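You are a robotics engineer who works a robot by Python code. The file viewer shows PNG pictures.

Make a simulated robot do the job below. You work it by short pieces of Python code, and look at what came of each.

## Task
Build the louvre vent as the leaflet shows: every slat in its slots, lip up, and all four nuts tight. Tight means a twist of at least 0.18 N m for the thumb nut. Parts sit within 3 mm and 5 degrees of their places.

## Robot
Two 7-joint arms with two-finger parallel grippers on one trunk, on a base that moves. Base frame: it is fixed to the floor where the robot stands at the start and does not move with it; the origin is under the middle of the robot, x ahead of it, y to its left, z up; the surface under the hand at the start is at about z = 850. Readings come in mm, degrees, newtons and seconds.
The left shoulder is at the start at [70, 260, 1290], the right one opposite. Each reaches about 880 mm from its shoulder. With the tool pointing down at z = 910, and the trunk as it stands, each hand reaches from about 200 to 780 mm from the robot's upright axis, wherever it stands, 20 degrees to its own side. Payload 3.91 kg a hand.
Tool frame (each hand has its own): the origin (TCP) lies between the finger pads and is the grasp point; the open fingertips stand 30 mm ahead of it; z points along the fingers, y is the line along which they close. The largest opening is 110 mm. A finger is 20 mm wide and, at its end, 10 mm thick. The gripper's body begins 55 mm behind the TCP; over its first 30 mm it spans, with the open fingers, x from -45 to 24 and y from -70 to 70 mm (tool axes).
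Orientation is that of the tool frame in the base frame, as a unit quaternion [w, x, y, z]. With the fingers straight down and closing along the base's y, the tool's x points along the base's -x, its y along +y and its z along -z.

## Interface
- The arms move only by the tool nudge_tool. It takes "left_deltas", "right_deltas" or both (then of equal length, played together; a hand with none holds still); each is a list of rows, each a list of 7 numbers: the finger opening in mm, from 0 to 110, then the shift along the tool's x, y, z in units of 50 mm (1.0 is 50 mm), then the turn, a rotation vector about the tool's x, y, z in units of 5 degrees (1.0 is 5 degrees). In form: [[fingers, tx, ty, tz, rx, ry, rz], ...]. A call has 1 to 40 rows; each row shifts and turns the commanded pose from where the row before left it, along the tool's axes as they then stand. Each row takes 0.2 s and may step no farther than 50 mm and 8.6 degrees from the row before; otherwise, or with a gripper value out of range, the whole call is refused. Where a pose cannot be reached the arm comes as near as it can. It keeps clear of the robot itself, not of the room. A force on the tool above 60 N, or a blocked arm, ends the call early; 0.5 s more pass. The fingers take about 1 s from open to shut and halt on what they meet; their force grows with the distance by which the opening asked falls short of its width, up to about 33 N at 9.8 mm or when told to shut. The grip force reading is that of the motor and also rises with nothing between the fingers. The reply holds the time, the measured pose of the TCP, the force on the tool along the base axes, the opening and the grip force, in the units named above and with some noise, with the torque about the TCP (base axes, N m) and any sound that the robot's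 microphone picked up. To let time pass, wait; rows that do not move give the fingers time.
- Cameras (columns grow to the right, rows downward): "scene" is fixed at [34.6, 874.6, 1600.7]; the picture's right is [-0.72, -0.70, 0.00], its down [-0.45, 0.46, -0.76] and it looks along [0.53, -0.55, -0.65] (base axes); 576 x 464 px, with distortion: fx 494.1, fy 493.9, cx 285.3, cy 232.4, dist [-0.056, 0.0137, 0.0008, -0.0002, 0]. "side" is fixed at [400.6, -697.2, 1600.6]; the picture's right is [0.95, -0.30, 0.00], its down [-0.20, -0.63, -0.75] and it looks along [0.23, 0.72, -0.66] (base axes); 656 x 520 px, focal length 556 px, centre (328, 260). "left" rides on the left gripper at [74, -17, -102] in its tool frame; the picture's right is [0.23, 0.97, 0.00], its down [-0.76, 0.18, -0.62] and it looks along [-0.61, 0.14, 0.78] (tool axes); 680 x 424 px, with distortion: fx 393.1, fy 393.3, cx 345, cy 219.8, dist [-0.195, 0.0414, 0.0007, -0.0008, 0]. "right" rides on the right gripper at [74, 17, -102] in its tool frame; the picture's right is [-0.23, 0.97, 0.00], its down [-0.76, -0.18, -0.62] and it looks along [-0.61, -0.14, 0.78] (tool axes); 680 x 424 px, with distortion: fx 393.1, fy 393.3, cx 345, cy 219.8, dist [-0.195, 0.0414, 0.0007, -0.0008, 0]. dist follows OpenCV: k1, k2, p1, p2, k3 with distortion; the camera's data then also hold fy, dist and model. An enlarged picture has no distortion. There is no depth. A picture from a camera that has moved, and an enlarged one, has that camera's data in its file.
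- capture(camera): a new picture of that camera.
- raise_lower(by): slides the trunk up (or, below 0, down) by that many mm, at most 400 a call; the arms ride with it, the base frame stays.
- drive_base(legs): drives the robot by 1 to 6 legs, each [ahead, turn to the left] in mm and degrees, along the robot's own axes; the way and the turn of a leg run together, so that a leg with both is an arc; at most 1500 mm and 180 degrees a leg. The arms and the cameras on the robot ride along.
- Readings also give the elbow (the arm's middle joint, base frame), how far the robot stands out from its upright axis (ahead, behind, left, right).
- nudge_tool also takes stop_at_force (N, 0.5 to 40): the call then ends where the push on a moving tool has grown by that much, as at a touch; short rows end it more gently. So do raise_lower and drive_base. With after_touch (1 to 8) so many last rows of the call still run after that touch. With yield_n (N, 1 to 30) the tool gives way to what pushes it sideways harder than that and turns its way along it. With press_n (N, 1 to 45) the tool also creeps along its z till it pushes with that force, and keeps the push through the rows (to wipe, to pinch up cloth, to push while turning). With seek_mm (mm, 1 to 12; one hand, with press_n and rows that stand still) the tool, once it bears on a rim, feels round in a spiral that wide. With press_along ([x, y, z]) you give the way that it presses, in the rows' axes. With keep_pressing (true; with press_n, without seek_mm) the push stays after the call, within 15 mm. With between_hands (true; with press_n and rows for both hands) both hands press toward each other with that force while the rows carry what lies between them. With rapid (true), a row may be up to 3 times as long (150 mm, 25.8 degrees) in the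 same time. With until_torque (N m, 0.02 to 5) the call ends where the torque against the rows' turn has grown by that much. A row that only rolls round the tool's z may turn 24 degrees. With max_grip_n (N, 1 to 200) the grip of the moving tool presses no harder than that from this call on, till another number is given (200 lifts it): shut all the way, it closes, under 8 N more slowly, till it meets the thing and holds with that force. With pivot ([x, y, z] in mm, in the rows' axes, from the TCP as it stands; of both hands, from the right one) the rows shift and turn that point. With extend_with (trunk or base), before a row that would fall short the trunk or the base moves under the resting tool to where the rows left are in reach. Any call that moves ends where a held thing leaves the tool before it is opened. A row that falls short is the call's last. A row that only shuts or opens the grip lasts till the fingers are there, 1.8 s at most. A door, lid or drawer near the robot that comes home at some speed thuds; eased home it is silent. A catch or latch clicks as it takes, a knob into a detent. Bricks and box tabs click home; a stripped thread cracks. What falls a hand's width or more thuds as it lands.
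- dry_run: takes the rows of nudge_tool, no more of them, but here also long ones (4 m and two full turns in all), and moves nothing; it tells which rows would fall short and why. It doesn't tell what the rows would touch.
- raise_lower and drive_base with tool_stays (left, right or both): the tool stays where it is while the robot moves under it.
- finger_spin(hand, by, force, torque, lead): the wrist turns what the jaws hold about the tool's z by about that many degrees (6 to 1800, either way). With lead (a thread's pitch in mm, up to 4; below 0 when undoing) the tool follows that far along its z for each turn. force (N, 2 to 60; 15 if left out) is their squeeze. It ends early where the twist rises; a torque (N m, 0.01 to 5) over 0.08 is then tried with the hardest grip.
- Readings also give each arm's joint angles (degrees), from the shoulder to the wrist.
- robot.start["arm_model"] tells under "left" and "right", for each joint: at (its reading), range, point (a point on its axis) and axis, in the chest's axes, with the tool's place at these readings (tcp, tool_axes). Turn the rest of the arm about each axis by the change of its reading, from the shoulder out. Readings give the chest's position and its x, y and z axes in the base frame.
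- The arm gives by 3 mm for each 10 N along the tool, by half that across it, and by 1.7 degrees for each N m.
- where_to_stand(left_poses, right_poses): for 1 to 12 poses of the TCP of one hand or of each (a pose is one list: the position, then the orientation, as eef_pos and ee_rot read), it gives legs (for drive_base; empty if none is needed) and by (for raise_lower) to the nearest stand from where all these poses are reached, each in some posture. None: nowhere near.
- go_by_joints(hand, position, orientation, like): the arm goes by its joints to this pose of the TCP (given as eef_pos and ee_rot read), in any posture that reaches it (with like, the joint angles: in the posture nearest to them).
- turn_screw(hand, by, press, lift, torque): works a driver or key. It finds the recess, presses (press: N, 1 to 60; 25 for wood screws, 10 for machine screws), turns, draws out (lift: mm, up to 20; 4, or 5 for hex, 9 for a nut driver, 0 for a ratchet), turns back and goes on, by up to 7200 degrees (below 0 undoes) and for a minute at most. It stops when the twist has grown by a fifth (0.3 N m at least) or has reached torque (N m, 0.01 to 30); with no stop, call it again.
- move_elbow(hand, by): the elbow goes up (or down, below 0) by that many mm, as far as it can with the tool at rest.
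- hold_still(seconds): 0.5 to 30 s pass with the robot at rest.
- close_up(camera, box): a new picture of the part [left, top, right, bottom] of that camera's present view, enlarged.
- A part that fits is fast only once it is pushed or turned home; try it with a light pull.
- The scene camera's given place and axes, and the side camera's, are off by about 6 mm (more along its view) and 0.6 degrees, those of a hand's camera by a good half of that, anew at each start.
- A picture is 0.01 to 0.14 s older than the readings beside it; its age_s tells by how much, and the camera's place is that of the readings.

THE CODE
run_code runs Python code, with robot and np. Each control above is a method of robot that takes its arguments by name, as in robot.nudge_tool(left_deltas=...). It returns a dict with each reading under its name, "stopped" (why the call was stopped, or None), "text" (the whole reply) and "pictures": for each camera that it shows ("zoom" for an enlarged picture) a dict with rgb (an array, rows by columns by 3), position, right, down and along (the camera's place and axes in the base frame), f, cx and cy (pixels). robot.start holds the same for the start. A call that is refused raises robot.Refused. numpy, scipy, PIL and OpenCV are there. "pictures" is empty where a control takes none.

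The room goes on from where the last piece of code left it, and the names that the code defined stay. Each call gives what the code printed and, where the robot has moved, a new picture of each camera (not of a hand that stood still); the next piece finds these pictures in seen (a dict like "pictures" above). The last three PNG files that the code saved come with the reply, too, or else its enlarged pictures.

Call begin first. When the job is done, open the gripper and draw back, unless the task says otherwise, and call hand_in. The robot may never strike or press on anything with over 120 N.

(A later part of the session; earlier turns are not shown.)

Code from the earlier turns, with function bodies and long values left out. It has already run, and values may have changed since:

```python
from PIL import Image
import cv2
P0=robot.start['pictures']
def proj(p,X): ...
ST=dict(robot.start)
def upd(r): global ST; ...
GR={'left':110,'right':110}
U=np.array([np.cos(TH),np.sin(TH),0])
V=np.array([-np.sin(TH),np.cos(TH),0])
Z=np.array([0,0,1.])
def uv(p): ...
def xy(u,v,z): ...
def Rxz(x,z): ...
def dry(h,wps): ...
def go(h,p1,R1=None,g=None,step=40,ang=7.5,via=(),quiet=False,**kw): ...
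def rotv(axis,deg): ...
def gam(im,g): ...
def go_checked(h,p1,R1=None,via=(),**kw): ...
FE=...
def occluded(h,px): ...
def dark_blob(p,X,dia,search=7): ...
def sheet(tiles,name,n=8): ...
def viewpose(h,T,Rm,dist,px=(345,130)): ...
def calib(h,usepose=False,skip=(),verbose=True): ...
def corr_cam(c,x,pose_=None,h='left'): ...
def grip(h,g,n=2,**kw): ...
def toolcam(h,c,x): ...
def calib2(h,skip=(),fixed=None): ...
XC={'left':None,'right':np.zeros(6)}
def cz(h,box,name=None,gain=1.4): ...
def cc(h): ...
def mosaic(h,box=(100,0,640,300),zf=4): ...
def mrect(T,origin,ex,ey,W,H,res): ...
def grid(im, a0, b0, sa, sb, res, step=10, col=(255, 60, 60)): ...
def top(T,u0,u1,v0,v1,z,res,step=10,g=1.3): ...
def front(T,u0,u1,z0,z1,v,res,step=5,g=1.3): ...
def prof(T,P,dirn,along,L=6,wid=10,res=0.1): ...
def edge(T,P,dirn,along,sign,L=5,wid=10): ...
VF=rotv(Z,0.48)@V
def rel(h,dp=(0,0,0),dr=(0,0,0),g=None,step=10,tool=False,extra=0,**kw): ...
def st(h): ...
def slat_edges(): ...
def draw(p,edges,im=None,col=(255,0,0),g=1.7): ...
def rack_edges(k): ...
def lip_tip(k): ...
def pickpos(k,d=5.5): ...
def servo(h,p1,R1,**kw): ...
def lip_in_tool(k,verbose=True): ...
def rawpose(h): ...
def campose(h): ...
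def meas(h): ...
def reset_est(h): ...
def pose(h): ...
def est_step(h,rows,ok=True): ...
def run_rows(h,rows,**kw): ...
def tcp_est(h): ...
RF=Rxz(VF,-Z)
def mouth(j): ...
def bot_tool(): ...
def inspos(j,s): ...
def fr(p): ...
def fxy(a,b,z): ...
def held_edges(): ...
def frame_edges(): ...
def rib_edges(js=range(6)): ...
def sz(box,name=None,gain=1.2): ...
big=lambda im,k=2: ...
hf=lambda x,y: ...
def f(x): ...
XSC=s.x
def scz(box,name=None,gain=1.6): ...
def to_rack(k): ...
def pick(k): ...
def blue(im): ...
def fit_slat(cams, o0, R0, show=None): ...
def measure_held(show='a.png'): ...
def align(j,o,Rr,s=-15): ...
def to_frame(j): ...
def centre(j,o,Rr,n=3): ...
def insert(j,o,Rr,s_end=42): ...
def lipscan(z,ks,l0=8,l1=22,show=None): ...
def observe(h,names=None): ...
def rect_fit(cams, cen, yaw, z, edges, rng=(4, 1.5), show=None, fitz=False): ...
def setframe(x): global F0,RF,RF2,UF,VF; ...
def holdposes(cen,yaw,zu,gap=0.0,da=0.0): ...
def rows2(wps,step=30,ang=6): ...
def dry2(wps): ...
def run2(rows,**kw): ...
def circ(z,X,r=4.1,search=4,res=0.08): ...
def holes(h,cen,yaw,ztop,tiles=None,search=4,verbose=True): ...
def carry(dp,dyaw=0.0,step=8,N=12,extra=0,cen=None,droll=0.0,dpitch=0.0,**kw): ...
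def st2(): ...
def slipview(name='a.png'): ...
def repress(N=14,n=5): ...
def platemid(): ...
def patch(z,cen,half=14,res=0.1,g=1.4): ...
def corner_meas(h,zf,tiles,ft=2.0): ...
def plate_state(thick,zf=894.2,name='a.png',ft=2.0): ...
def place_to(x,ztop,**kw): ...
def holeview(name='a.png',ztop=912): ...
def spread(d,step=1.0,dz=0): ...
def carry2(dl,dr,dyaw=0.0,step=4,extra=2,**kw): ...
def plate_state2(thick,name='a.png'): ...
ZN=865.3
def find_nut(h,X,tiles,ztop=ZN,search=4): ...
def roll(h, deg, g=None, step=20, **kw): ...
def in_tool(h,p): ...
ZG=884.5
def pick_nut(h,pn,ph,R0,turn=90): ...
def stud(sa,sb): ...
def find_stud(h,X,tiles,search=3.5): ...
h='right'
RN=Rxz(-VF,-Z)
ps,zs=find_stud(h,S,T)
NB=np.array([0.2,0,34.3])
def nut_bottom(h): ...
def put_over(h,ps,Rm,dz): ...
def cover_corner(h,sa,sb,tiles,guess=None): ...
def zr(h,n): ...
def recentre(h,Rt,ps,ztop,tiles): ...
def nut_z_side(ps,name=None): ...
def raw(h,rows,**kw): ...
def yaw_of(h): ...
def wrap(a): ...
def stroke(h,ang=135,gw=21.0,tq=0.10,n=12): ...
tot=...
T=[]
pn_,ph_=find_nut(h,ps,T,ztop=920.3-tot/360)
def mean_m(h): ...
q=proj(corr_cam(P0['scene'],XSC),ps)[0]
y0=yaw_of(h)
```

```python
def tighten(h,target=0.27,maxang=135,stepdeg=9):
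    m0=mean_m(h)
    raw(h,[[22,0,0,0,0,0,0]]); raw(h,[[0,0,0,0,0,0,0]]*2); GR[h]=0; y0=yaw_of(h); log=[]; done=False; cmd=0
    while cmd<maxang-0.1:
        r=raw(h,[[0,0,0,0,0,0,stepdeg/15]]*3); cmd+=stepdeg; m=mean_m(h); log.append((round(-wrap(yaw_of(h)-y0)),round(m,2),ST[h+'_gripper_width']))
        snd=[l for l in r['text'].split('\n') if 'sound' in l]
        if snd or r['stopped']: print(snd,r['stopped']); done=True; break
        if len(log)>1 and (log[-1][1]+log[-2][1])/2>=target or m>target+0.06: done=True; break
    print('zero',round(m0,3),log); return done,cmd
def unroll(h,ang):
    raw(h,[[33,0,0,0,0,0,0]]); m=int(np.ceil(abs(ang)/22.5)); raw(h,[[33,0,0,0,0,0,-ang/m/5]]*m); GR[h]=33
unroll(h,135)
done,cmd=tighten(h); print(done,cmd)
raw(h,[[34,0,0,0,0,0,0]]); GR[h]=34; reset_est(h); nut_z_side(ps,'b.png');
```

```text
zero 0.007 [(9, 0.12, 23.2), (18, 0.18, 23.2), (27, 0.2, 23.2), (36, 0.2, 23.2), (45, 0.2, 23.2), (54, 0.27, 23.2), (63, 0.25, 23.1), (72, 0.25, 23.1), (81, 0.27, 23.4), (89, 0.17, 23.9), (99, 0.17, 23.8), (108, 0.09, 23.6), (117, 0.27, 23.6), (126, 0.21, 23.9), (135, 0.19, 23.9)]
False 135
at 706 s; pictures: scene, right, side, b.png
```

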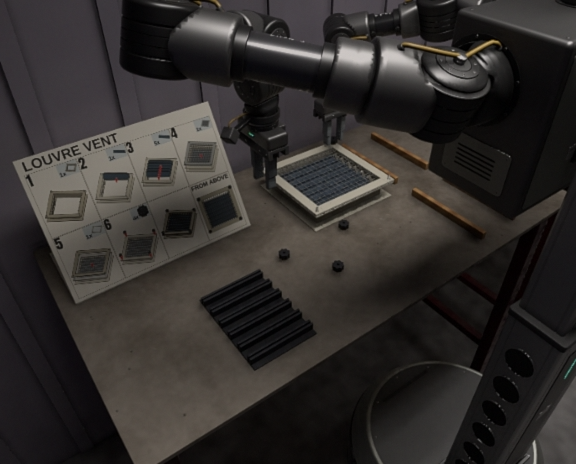

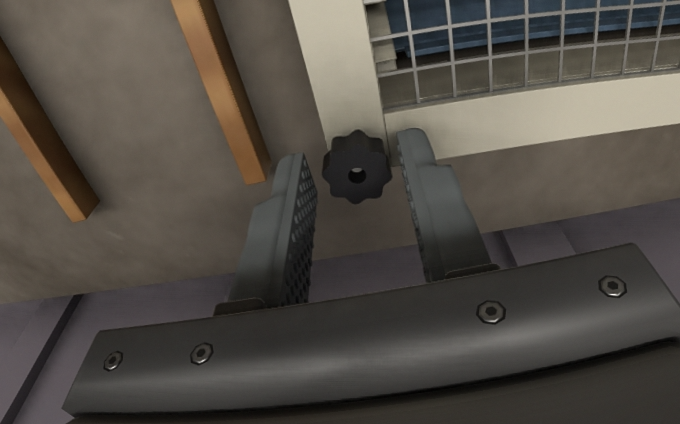

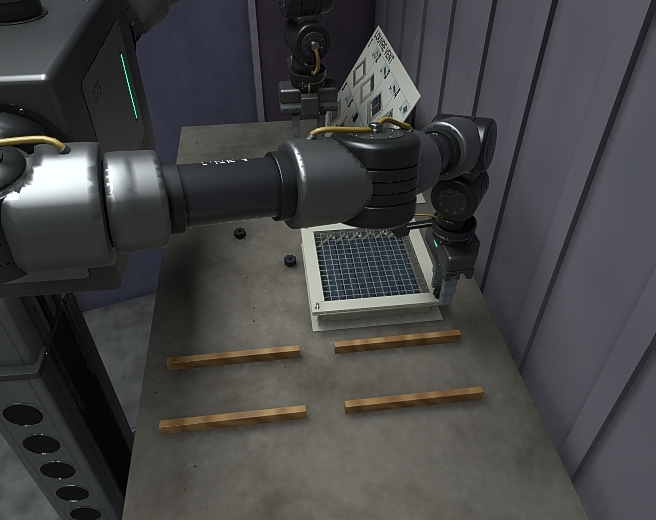

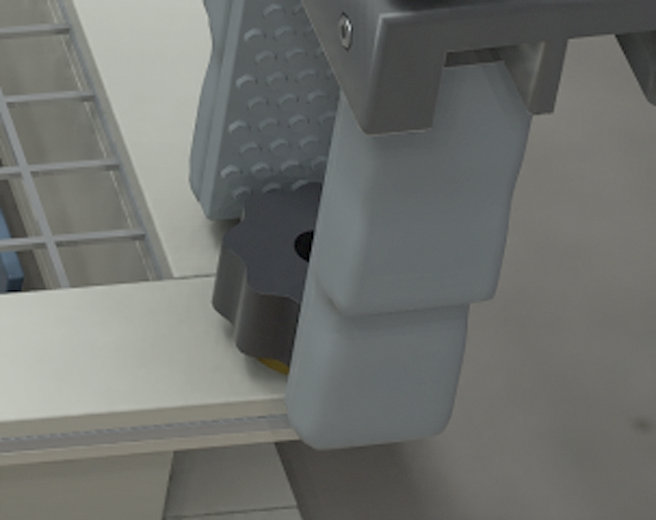

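```python
KNOWN=set(ST.keys())|{'pictures'}
print(sorted(KNOWN))
_upd=upd
def upd(r):
    for k in r:
        if k not in KNOWN and 'allow' not in k and 'mean' not in k: print('  NEW KEY',k,r[k])
    for l in r['text'].split('\n'):
        if any(w in l.lower() for w in ('sound','heard','crack','click','thud','microph')): print('  SOUND',l)
    return _upd(r)
def flats_pose(h,ph,Rnear):
    # tool y along a valley, nearest to Rnear
    y=Rnear[:,1]; a=np.degrees(np.arctan2(y@V,y@U)); d=(ph-a+22.5)%45-22.5
    return rotv(Z,d)@Rnear
def check_tight(h,ps,Rnear,ztop=918.3,lim=0.22,name='a.png'):
    T=[]; t,ph=recentre(h,Rnear,ps,ztop,T); Rt=flats_pose(h,ph,Rnear)
    go(h,pose(h)[0]+pose(h)[1]@np.array([0,t[1],0]),Rt,quiet=True); p0,ph0=find_nut(h,ps,T,ztop=ztop); m0=mean_m(h)
    raw(h,[[22,0,0,0,0,0,0]]); raw(h,[[0,0,0,0,0,0,0]]*2); y0=yaw_of(h); log=[(0,round(mean_m(h),2),ST[h+'_gripper_width'])]; cmd=0
    for i in range(14):
        raw(h,[[0,0,0,0,0,0,0.2]]); cmd+=1; m=mean_m(h); log.append((round(-wrap(yaw_of(h)-y0),1),round(m,2),ST[h+'_gripper_width']))
        if m-m0>=lim: break
    raw(h,[[34,0,0,0,0,0,0]]); GR[h]=34; raw(h,[[34,0,0,0,0,0,-cmd/5]]); reset_est(h)
    p1,ph1=find_nut(h,ps,T,ztop=ztop); print('zero',round(m0,3),log,'nut turned',round(((ph0-ph1)+22.5)%45-22.5,1)); sheet(T,name,3)
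check_tight(h,ps,RN)
```

```text
['arm_model', 'chest axes', 'chest position', 'fingers rolled', 'left hand out of reach, approached as far as the arm can', "left joints allow a turn about the tool's z of", 'left_contact_force', 'left_ee_rot', 'left_eef_pos', 'left_elbow', 'left_finger_force', 'left_gripper_width', 'left_joint angles', 'left_mean force', 'left_moment', 'pictures', "right joints allow a turn about the tool's z of", 'right_contact_force', 'right_ee_rot', 'right_eef_pos', 'right_elbow', 'right_finger_force', 'right_gripper_width', 'right_joint angles', 'right_mean force', 'right_moment', 'robot x, y, heading', 'stands out', 'stopped', 'stopped in row 4 (left hand)', 'stopped in row 5 (left hand)', 'stopped in row 7 (right hand)', 'stopped in row 8 (right hand)', 'strokes', 'text', 'time', 'trunk travel left (down, up)']
nut [801.77  70.73 918.3 ] valley 8.9
nut in tool [-0.11 -0.25 19.89]
nut [801.69  71.13 918.3 ] valley 9.8
nut [800.89  70.97 918.3 ] valley 8.7
zero 0.0 [(0, -0.06, 23.2), (np.float64(0.8), 0.13, 23.2), (np.float64(1.5), 0.14, 23.3), (np.float64(2.7), 0.13, 23.3), (np.float64(3.7), 0.16, 23.3), (np.float64(4.6), 0.23, 23.2)] nut turned 1.1
at 726 s; pictures: scene, right, side, a.png
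```

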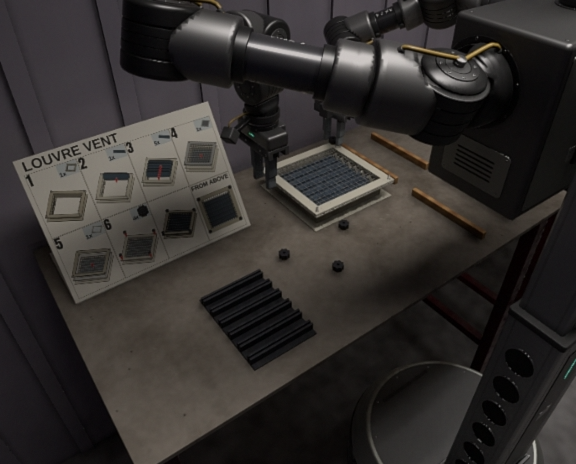

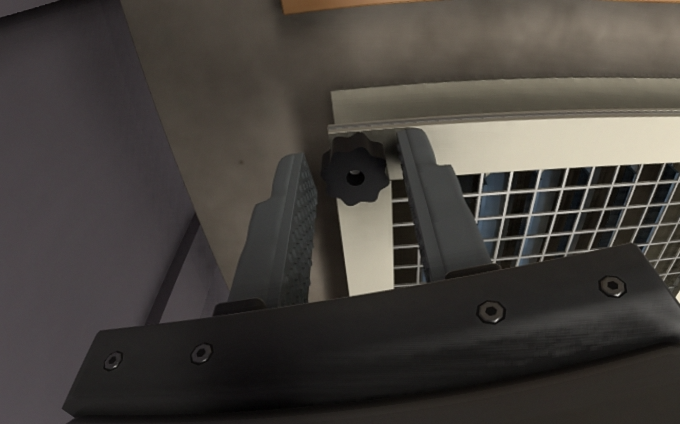

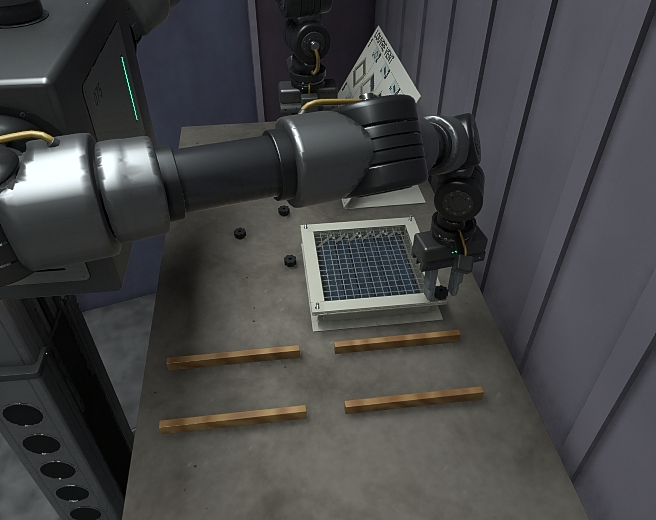

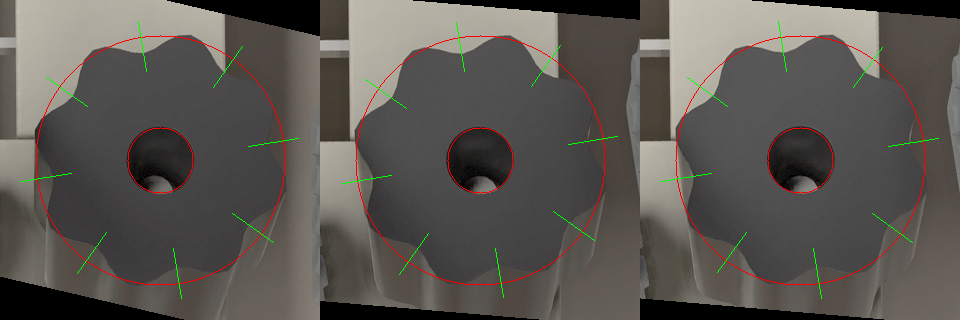

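```python
print('NB',NB,'ZG',ZG,'ZN',ZN,'XC',XC, 'GR',GR)
for k in FE: print(k,uv(np.array(FE[k])) if len(FE[k])==3 else FE[k])
for h in ('left','right'): print(h,uv(pose(h)[0]),ST[h+'_joint angles'])
print([k for k in ST])
```

```text
NB [ 0.2  0.  34.3] ZG 884.5 ZN 865.3 XC {'left': array([-2.52, -1.9 , -0.27,  0.18,  0.13, -0.17]), 'right': array([-3.7 , -1.12, -0.19,  0.11, -0.14,  0.55])} GR {'left': 36, 'right': 34}
c_nl [606.32  63.96 872.34]
c_nr [ 609.86 -164.1   872.22]
c_fl [826.  66. 872.]
c_fr [ 832. -158.  872.]
m_fl [544.04  62.86 871.21]
m_fr [ 547.81 -165.02  871.3 ]
m_nl [329.  62. 872.]
m_nr [ 334. -165.  872.]
n1 [539.73 416.86 866.2 ]
n2 [441.67 344.85 865.44]
n3 [543.74 243.79 865.79]
n4 [ 747.38 -226.48  864.73]
left [ 600.29  420.28 1048.92] [110.4, 53.2, -117.6, 130.9, -73.7, 2.1, 75.7]
right [800.87  70.67 938.13] [91.2, -11.1, -126.2, 53.1, -60.3, 21.8, 60.9]
['stopped', 'text', 'time', 'left_eef_pos', 'left_ee_rot', 'left_contact_force', 'left_moment', 'left_gripper_width', 'left_finger_force', 'left_joint angles', 'left_elbow', 'right_eef_pos', 'right_ee_rot', 'right_contact_force', 'right_moment', 'right_gripper_width', 'right_finger_force', 'right_joint angles', 'right_elbow', 'trunk travel left (down, up)', 'robot x, y, heading', 'stands out', 'chest position', 'chest axes', 'pictures', 'arm_model', 'left hand out of reach, approached as far as the arm can', "left joints allow a turn about the tool's z of", 'left_mean force', 'right_mean force', 'stopped in row 4 (left hand)', "right joints allow a turn about the tool's z of", 'stopped in row 5 (left hand)', 'stopped in row 7 (right hand)', 'fingers rolled', 'strokes', 'stopped in row 8 (right hand)']
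at 726 s; pictures: none, as the robot has not moved
```

```python
h='right'
rel(h,Z*30,step=8,stop_at_force=4); st(h)
rel(h,Z*80,step=25); st(h)
r=go_checked(h,xy(740,-90,1060))
print(ST['trunk travel left (down, up)'],ST['chest position'])
```

```text
right uv [800.66  70.19 968.13] Fuv [0.4  0.59 0.9 ] M [-0.    0.01 -0.03] w 34.2 gf 0.0 stop None
right uv [ 800.64   71.25 1048.28] Fuv [0.28 0.16 0.8 ] M [-0.02 -0.04 -0.01] w 34.2 gf 0.1 stop None
right uv [ 739.93  -91.3  1060.81] err [ 0.32  1.26 -0.81] [0.01 0.08 0.01] F [-0.4 -0.9  0. ] w 34.2 j [ 107.   20. -117.   98.  -67.   13.   68.]
[-830.0, 110.0] [211.0, 41.5, 1318.2]
at 731 s; pictures: scene, right, side
```

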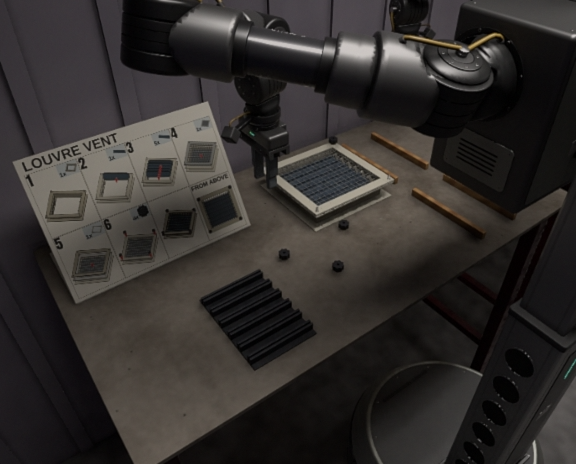

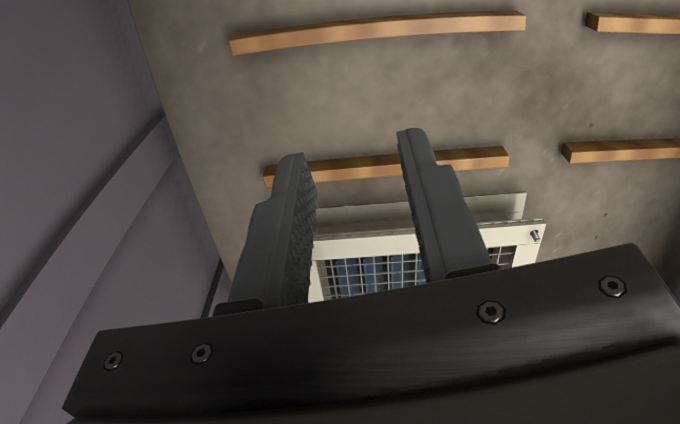

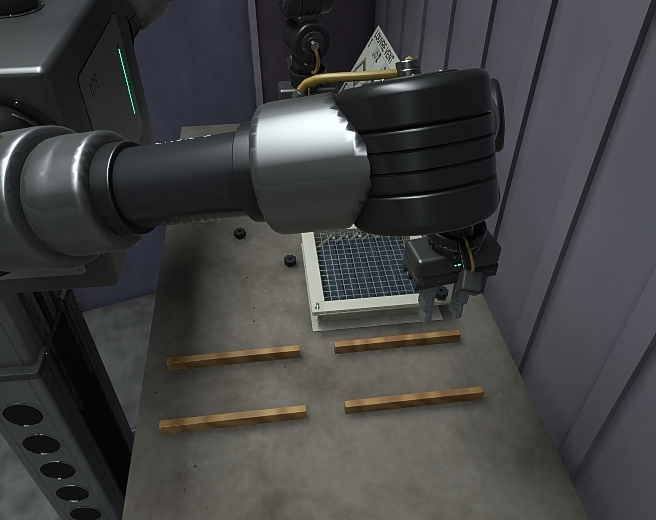

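```python
r=go_checked('right',xy(600,-240,1010))
h='left'
RV=Rxz(V,-Z); RU=Rxz(U,-Z)
n=np.array(FE['n1'])
dry(h,[(np.array([n[0],n[1],925]),RV),(np.array([n[0],n[1],902]),rotv(Z,-22)@RU),(np.array([n[0],n[1],884]),None),(np.array([n[0],n[1],884]),rotv(Z,22)@RV)])
r=go_checked(h,np.array([n[0],n[1],925]),RV,via=[(np.array([n[0],n[1],1000]),RV)],g=36)
T=[]; pn,ph=find_nut(h,n,T); sheet(T,'a.png',1)
```

```text
right uv [ 600.13 -239.5  1009.15] err [-0.22 -0.47  0.85] [ 0.03 -0.04  0.02] F [-0.6 -0.4  0.3] w 34.2 j [ 106.   48. -125.  129.  -66.   -6.   68.]
DRY every row is in reach
left uv [539.57 417.75 924.95] err [-0.01 -0.91  0.05] [ 0.07 -0.01 -0.05] F [ 0.  -0.4 -0.4] w 36.0 j [  89.   53. -123.  131.  -63.  -22.   73.]
nut [538.93 416.94 865.3 ] valley 13.4
at 734 s; pictures: scene, right, left, side, a.png
```

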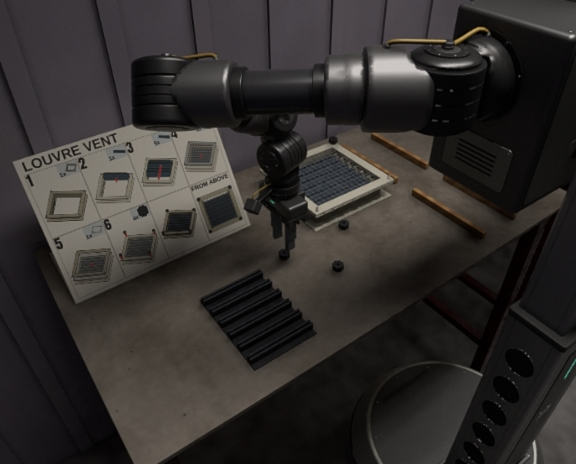

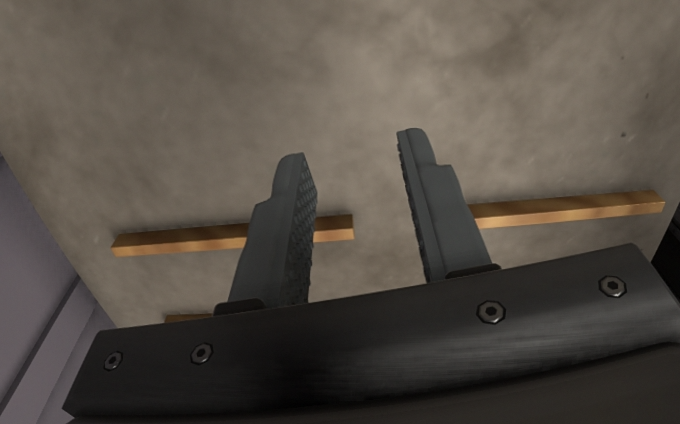

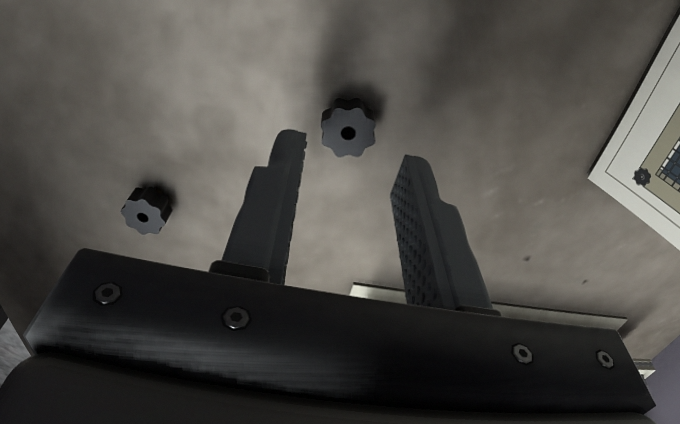

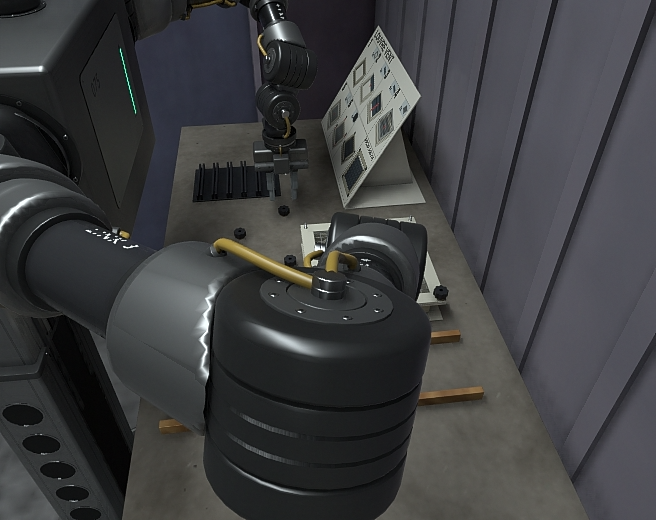

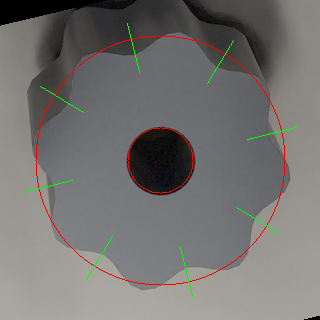

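```python
t=pick_nut('left',pn,ph,RV,turn=-90)
```

```text
left uv [539.18 417.11 903.32] err [-0.28 -0.12 -0.82] [ 0.08 -0.09  0.13] F [ 0.9  0.  -0.7] w 36.0 j [  86.   52. -124.  128.  -61.  -24.   -7.]
left uv [539.12 416.75 884.39] err [-0.15  0.22  0.11] [ 0.05 -0.04  0.01] F [ 0.4  0.2 -0.4] w 36.0 j [  83.   52. -125.  126.  -57.  -26.   -9.]
nut [539.41 416.7  865.3 ] valley 15.2
in tool [ 0.28  0.1  19.09]
left uv [539.12 416.75 884.39] Fuv [-0.82  0.04 -0.8 ] M [-0.01  0.02  0.01] w 23.9 gf 12.3 stop None
nut [540.29 416.62 865.3 ] valley 14.7
in tool [-0.14  1.11 18.98]
left uv [539.16 416.49 884.28] Fuv [-0.59 -0.62  1.4 ] M [-0.03  0.   -0.04] w 24.1 gf 33.2 stop None
nut [539.09 416.78 865.3 ] valley 15.1
held in tool [ 0.29 -0.02 18.98]
at 746 s; pictures: scene, left, side, a.png
```

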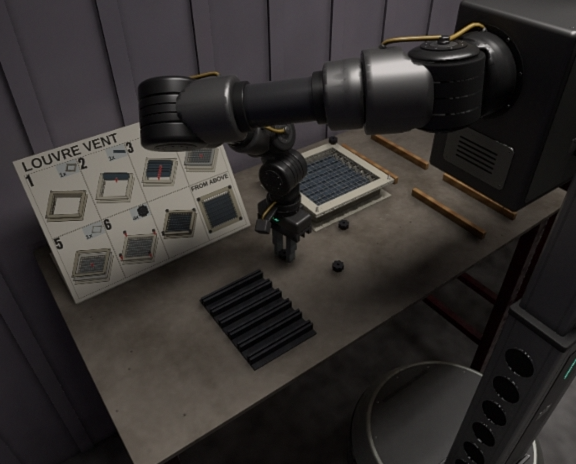

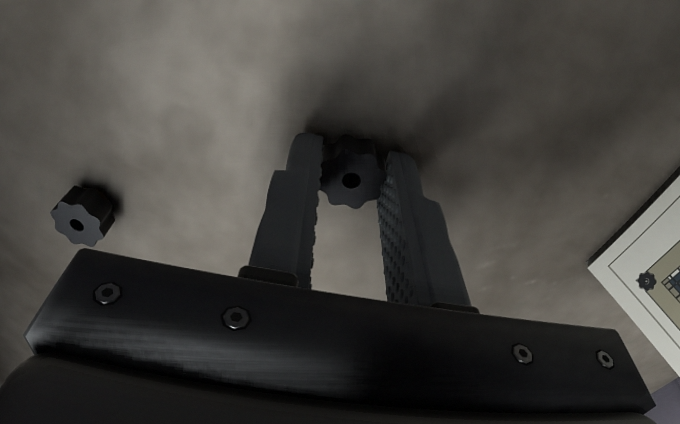

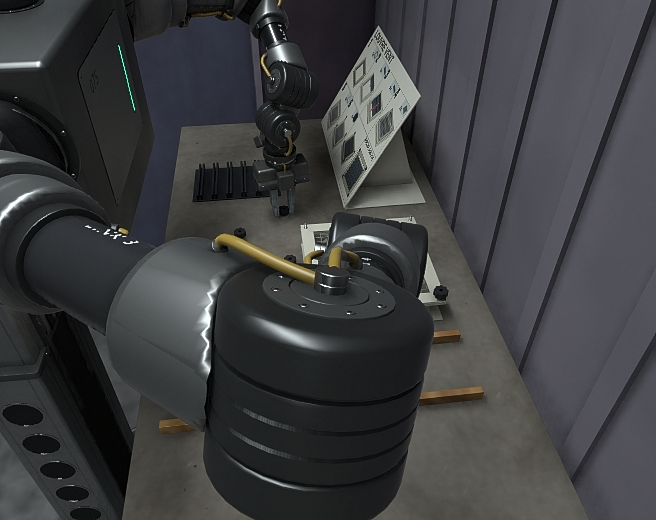

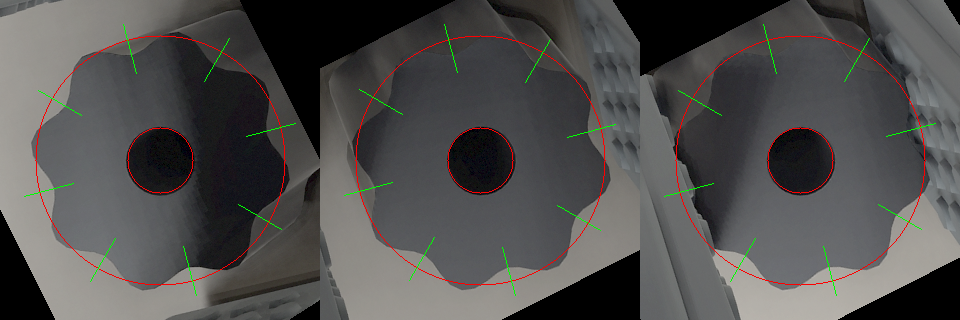

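```python
h='left'
NB=np.array([t[0],0,33.9])
rel(h,Z*20,step=8); rel(h,Z*90,step=30); st(h)
S=stud(1,1); print(uv(S))
Rp=RF.copy()
dry(h,[(xy(640,300,995),Rp),(np.array([S[0],S[1],975]),Rp),(np.array([S[0],S[1],938]),Rp),(np.array([S[0],S[1],938]),rotv(Z,-90)@Rp),(np.array([S[0],S[1],938]),rotv(Z,-180)@Rp)])
r=go_checked(h,xy(700,298,995),Rp,via=[(xy(600,310,995),Rp)])
print('elbow',uv(np.array(ST['left_elbow'])))
am=robot.start['arm_model']['left']; print(am)
```

```text
left uv [538.6  416.91 994.15] Fuv [-0.69 -0.13 -0.2 ] M [ 0.06  0.03 -0.01] w 24.1 gf 32.5 stop None
[797.27 298.61 912.6 ]
DRY every row is in reach
left uv [699.39 298.42 994.04] err [ 0.52 -0.53  0.96] [0.04 0.11 0.29] F [ 0.6 -0.7  0.2] w 24.1 j [  96.   29. -113.  105.  -69.   -1.   75.]
elbow [ 613.43  498.61 1343.9 ]
{'at': [-29.63, 138.7, 25.71, 108.11, -61.93, 34.02, 140.63], 'range': [[-66.0, 170.0], [-23.0, 147.0], [-147.0, 147.0], [2.0, 144.0], [-84.0, 84.0], [-115.0, 115.0], [-172.0, 172.0]], 'point': [[69.8, 187.6, 0.1], [69.8, 259.9, 0.1], [112.0, 334.8, 74.3], [239.0, 499.5, 241.2], [436.1, 396.4, 168.1], [469.6, 423.9, 103.9], [469.6, 423.9, 48.9]], 'axis': [[0.0, -1.0, -0.0002], [0.8693, 0.0001, -0.4943], [-0.3713, -0.6599, -0.6532], [0.0832, 0.6771, -0.7312], [-0.6404, -0.5259, -0.5598], [-0.6346, 0.7728, -0.0001], [-0.0004, -0.0002, 1.0]], 'slides': [False, False, False, False, False, False, False], 'tcp': [469.7, 423.9, -86.1], 'tool_axes': [[-1.0, -0.0003, -0.0004], [-0.0003, 1.0, 0.0002], [0.0004, 0.0002, -1.0]]}
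at 750 s; pictures: scene, left, side
```

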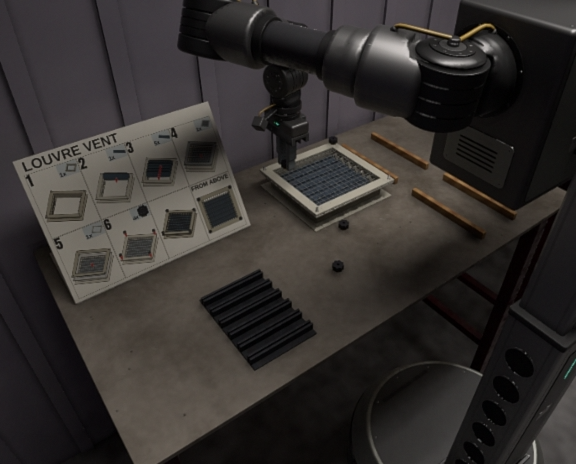

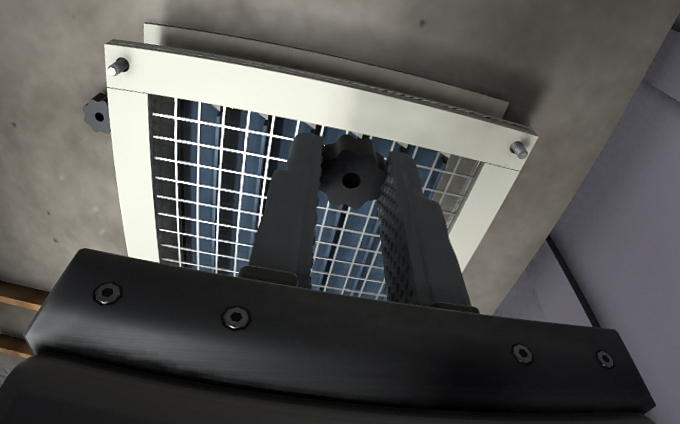

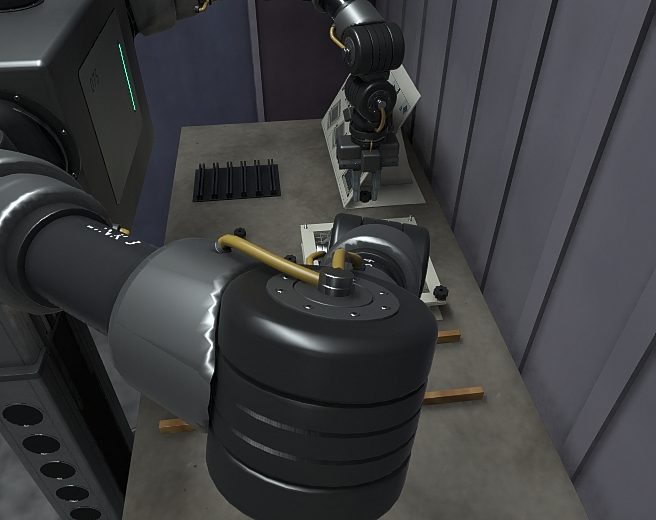

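```python
r=go_checked(h,np.array([S[0],S[1],975]),Rp,step=20,stop_at_force=4)
T=[]; ps,zs=find_stud(h,S,T); K0=cover_corner(h,1,1,T); SK=ps-K0; print('K',uv(K0),'SK',uv(SK))
T=[cv2.resize(x,(300,300)) for x in T]; sheet(T,'a.png',2); Image.fromarray(gam(zs['rgb'],1.2)).save('b.png')
print('elbow',uv(np.array(ST['left_elbow'])))
```

```text
left uv [797.2  298.29 975.36] err [ 0.13  0.3  -0.36] [-0.01  0.04 -0.1 ] F [0.3 0.4 0.8] w 24.1 j [  94.   20. -117.   77.  -66.    9.   59.]
stud [797.72 299.01 912.6 ] in tool [ 0.7   0.49 62.76]
K [807.75 308.35 901.6 ] SK [-10.02  -9.34  11.  ]
elbow [ 636.77  447.22 1332.4 ]
at 755 s; pictures: scene, left, side, a.png, b.png
```

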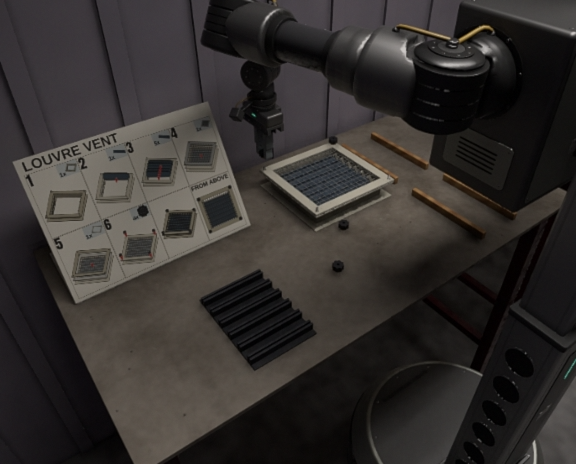

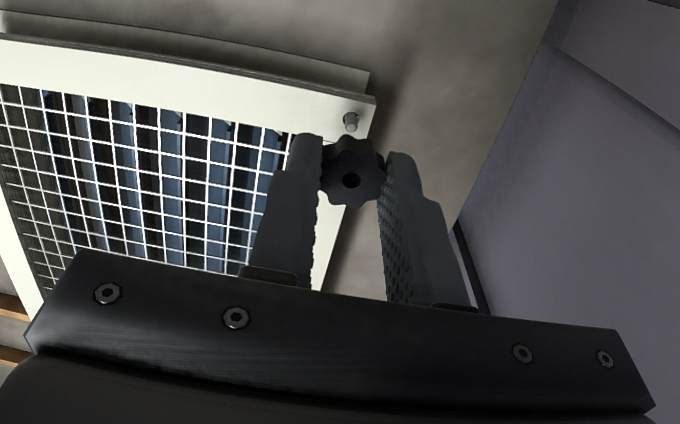

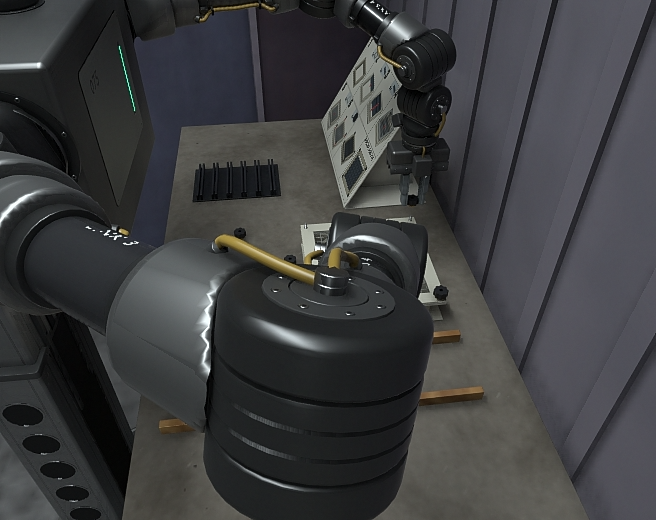

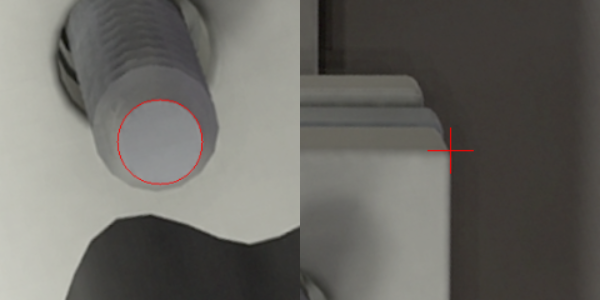

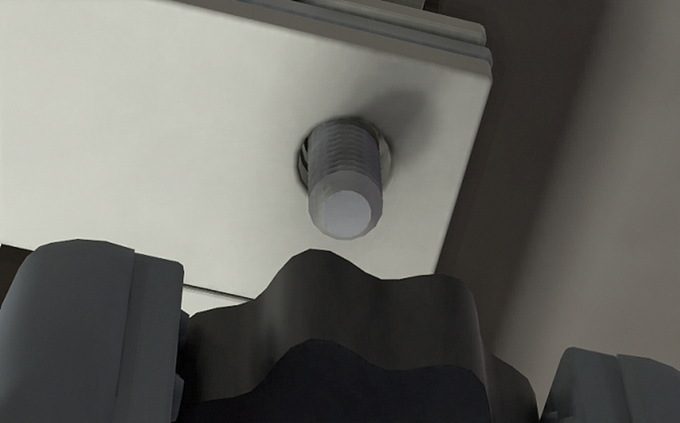

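```python
r=put_over(h,ps,Rp,3); upd(robot.hold_still(seconds=0.5))
T=[]; K=cover_corner(h,1,1,T,guess=K0); ps2=K+SK; print('K',uv(K),'stud',uv(ps2),'nut bottom',uv(nut_bottom(h)))
sheet(T,'a.png',1)
```

```text
left uv [798.1  298.41 949.85] err [-0.3   0.37 -0.35] [-0.01  0.02 -0.06] F [ 0.1 -0.3 -0.4] w 24.1 j [  91.   20. -117.   74.  -64.    8.   57.]
K [807.64 309.2  901.6 ] stud [797.61 299.86 912.6 ] nut bottom [798.1  298.72 915.95]
at 757 s; pictures: scene, left, side, a.png
```

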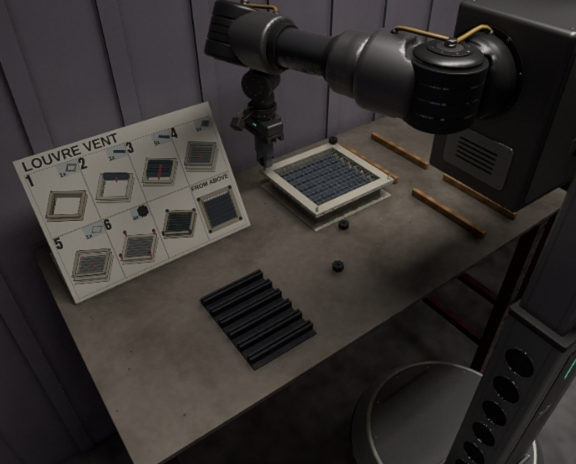

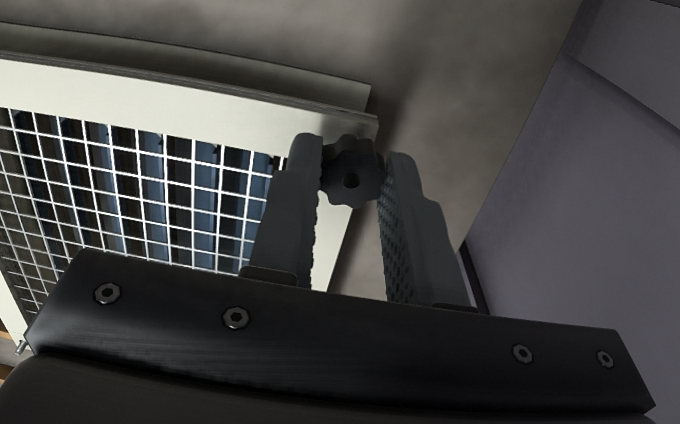

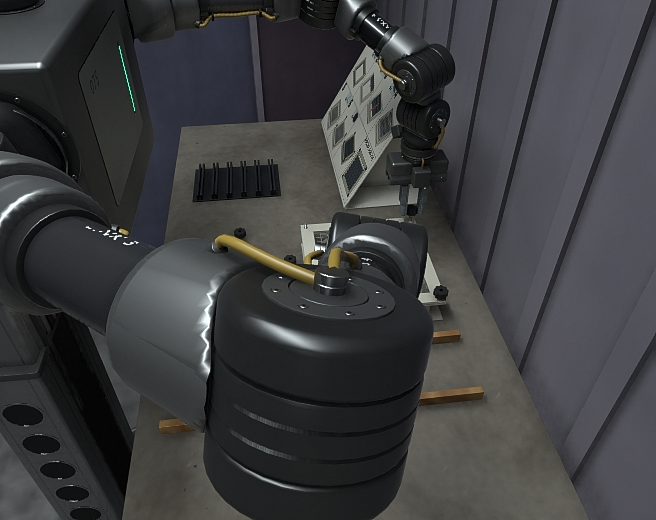

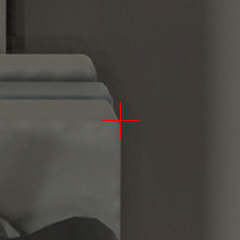

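```python
d=(0.85*ps2+0.15*ps)-nut_bottom(h); d[2]=-1; rel(h,d); upd(robot.hold_still(seconds=0.5))
T=[]; K=cover_corner(h,1,1,T,guess=K); ps2=K+SK; print('stud',uv(ps2),'nut bottom',uv(nut_bottom(h)))
d=ps2-nut_bottom(h)
if np.linalg.norm(d[:2])<0.5:
    rel(h,-Z*8,step=0.8,stop_at_force=3); st(h); print(uv(nut_bottom(h)))
sheet(T,'a.png',1)
```

```text
stud [797.55 301.06 912.6 ] nut bottom [797.97 300.   915.2 ]
at 758 s; pictures: scene, side, a.png
```

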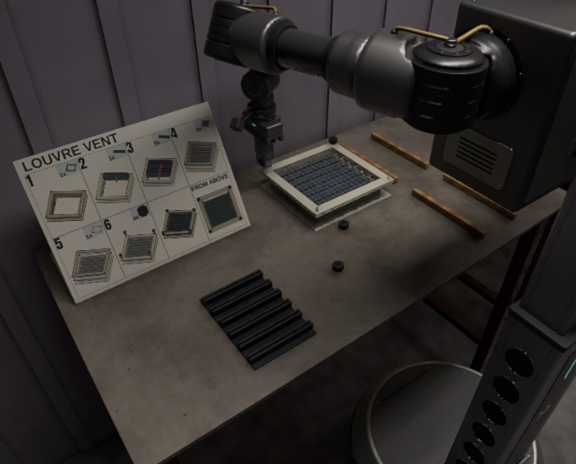

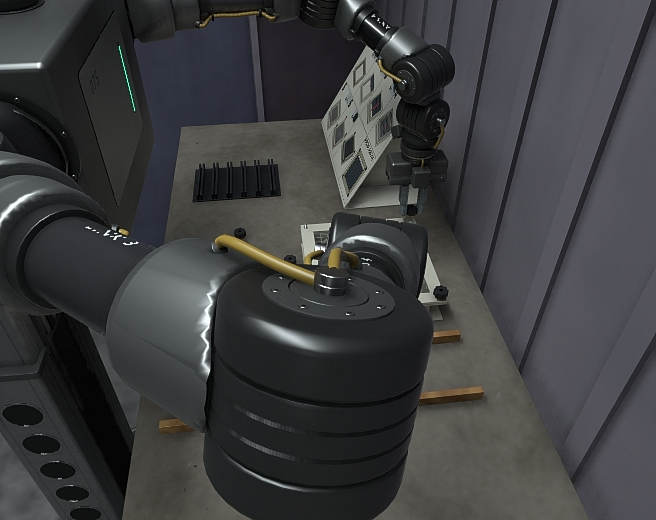

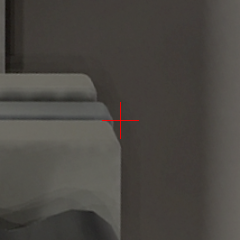

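```python
ps2=ps2-VF*1.4; d=ps2-nut_bottom(h); d[2]=0; print(uv(d)); rel(h,d)
rel(h,-Z*8,step=0.8,stop_at_force=3); st(h); print(uv(nut_bottom(h)))
```

```text
[-0.4  -0.34  0.  ]
  NEW KEY stopped in row 10 (left hand) the force on the tool changed by as much as was asked; the commanded pose now lies on the row's line, as far along as the tool got
STOPPED stopped in row 10 (left hand): the force on the tool changed by as much as was asked; the commanded pose now lies on the row's line, as far along as the tool got
left uv [798.12 298.86 941.47] Fuv [ 0.24  0.86 -0.3 ] M [-0.01  0.02 -0.03] w 24.1 gf 33.3 stop stopped in row 10 (left hand): the force on the tool changed by as much as was asked; the commanded pose now lies on the row's line, as far along as the tool got
[798.17 299.17 907.57]
at 762 s; pictures: scene, left, side
```

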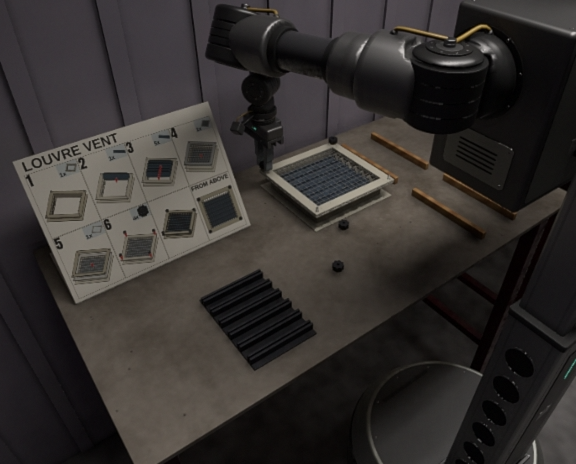

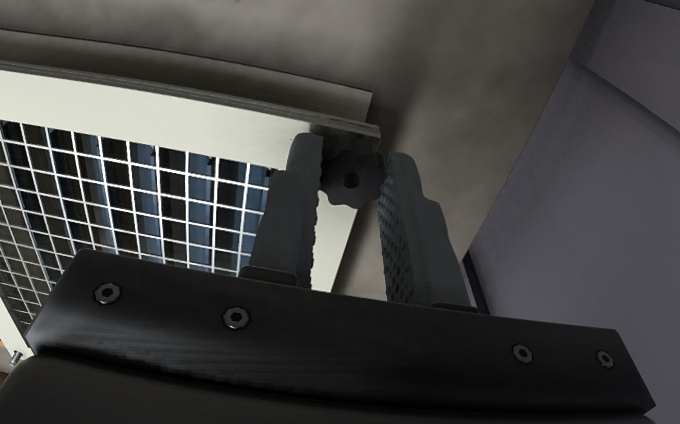

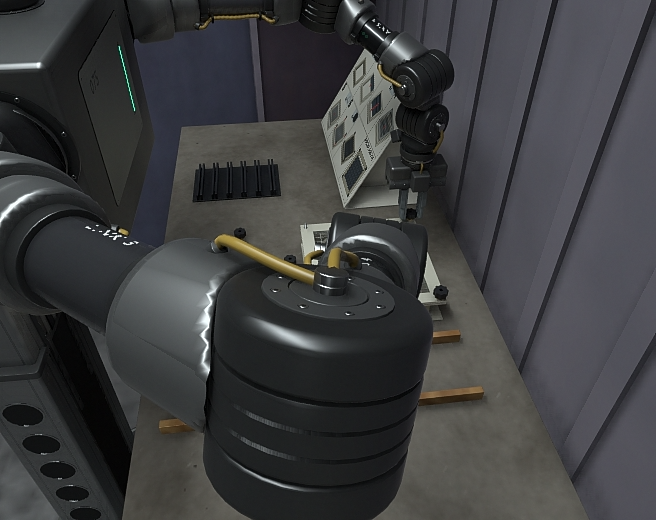

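```python
run_rows(h,zr(h,5),press_n=4); st(h)
roll(h,90,step=12,press_n=4); st(h); print(ST[h+'_joint angles'])
roll(h,90,step=12,press_n=4); st(h); print(ST[h+'_joint angles'])
nut_z_side(ps,'a.png')
```

```text
left uv [798.04 298.85 941.47] Fuv [-0.13  0.69  3.8 ] M [-0.02  0.02  0.05] w 24.1 gf 33.5 stop None
left uv [797.44 298.99 941.65] Fuv [-0.19  0.98  3.5 ] M [-0.01 -0.04 -0.01] w 24.1 gf 33.3 stop None
[96.5, 15.5, -133.8, 76.6, -49.9, 15.2, -25.2]
left uv [797.63 299.59 941.02] Fuv [-0.95  2.77  4.5 ] M [-0.02 -0.    0.  ] w 24.1 gf 33.1 stop None
[101.3, 10.4, -147.9, 78.9, -36.2, 20.3, -106.7]
at 767 s; pictures: scene, left, side, a.png
```

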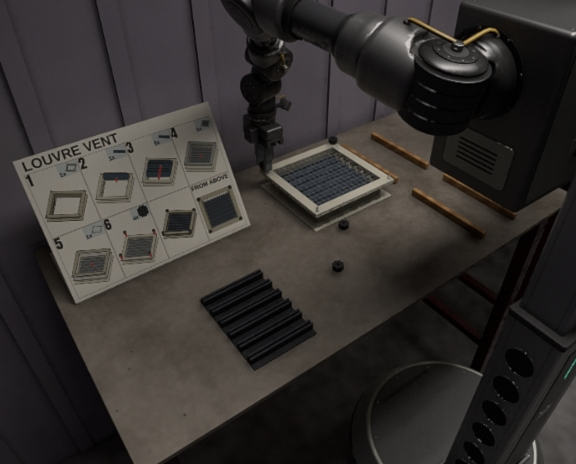

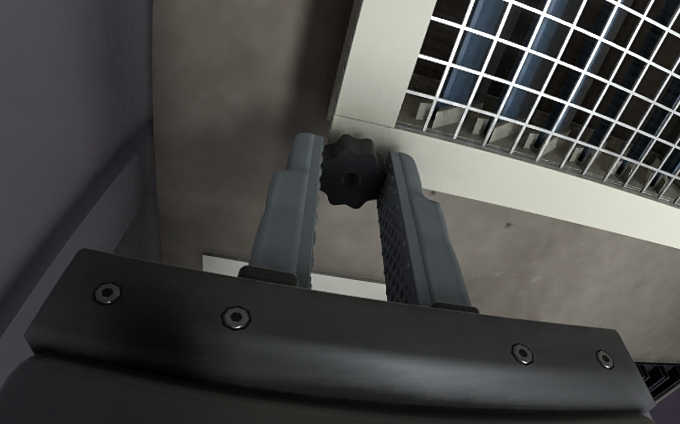

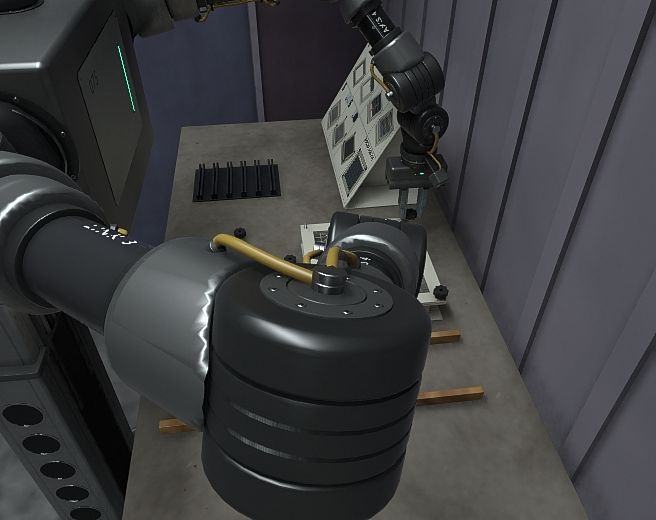

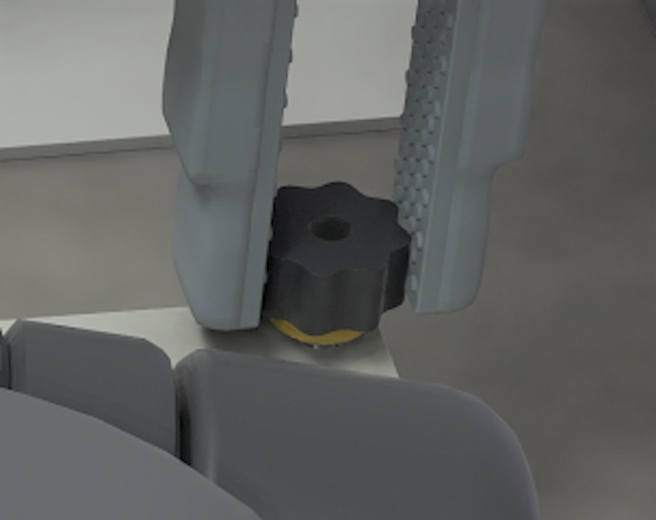

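```python
reset_est(h); rel(h,Z*0.8); unroll(h,135); reset_est(h); print(ST[h+'_joint angles'],uv(np.array(ST['left_elbow'])))
T=[]; pn,ph=find_nut(h,ps,T,ztop=922.0); t=in_tool(h,pn); print(t)
Rs=flats_pose(h,ph,rotv(Z,-45)@Rp); go(h,np.array([ps2[0],ps2[1],939.8]),Rs,step=3)
pn,ph=find_nut(h,ps,T,ztop=922.0); print(in_tool(h,pn))
tot=180
for i in range(3):
    s,got=stroke(h); tot+=got
    if s: break
print(tot,ST[h+'_joint angles']); sheet(T,'a.png',2); nut_z_side(ps,'b.png')
```

```text
[85.0, 20.6, -106.5, 70.1, -71.4, 2.2, 6.3] [ 632.08  447.73 1279.9 ]
nut [798.36 299.73 922.  ] valley 1.7
[ 0.14 -0.57 18.28]
left uv [797.24 299.79 939.56] err [ 0.3  -0.19  0.24] [0.01 0.16 0.04] F [-1.   0.   0.1] w 33.0 j [  85.   21. -106.   72.  -71.    1.    8.]
nut [798.36 299.57 922.  ] valley 2.0
[ 0.57  0.94 17.56]
  turned 135 w 23.8 24.1 gf 8.7 F [4.6, 2.0, 0.0] Mz 0.06 z 937.5 None
  turned 135 w 24.0 24.0 gf 10.8 F [5.7, 0.3, 0.0] Mz 0.05 z 937.3 None
  turned 135 w 24.5 24.5 gf 11.5 F [3.2, 3.7, 0.9] Mz -0.01 z 939.1 None
585.969430766984 [90.4, 21.6, -110.6, 75.7, -70.0, 4.9, 12.0]
at 794 s; pictures: scene, left, side, a.png, b.png
```

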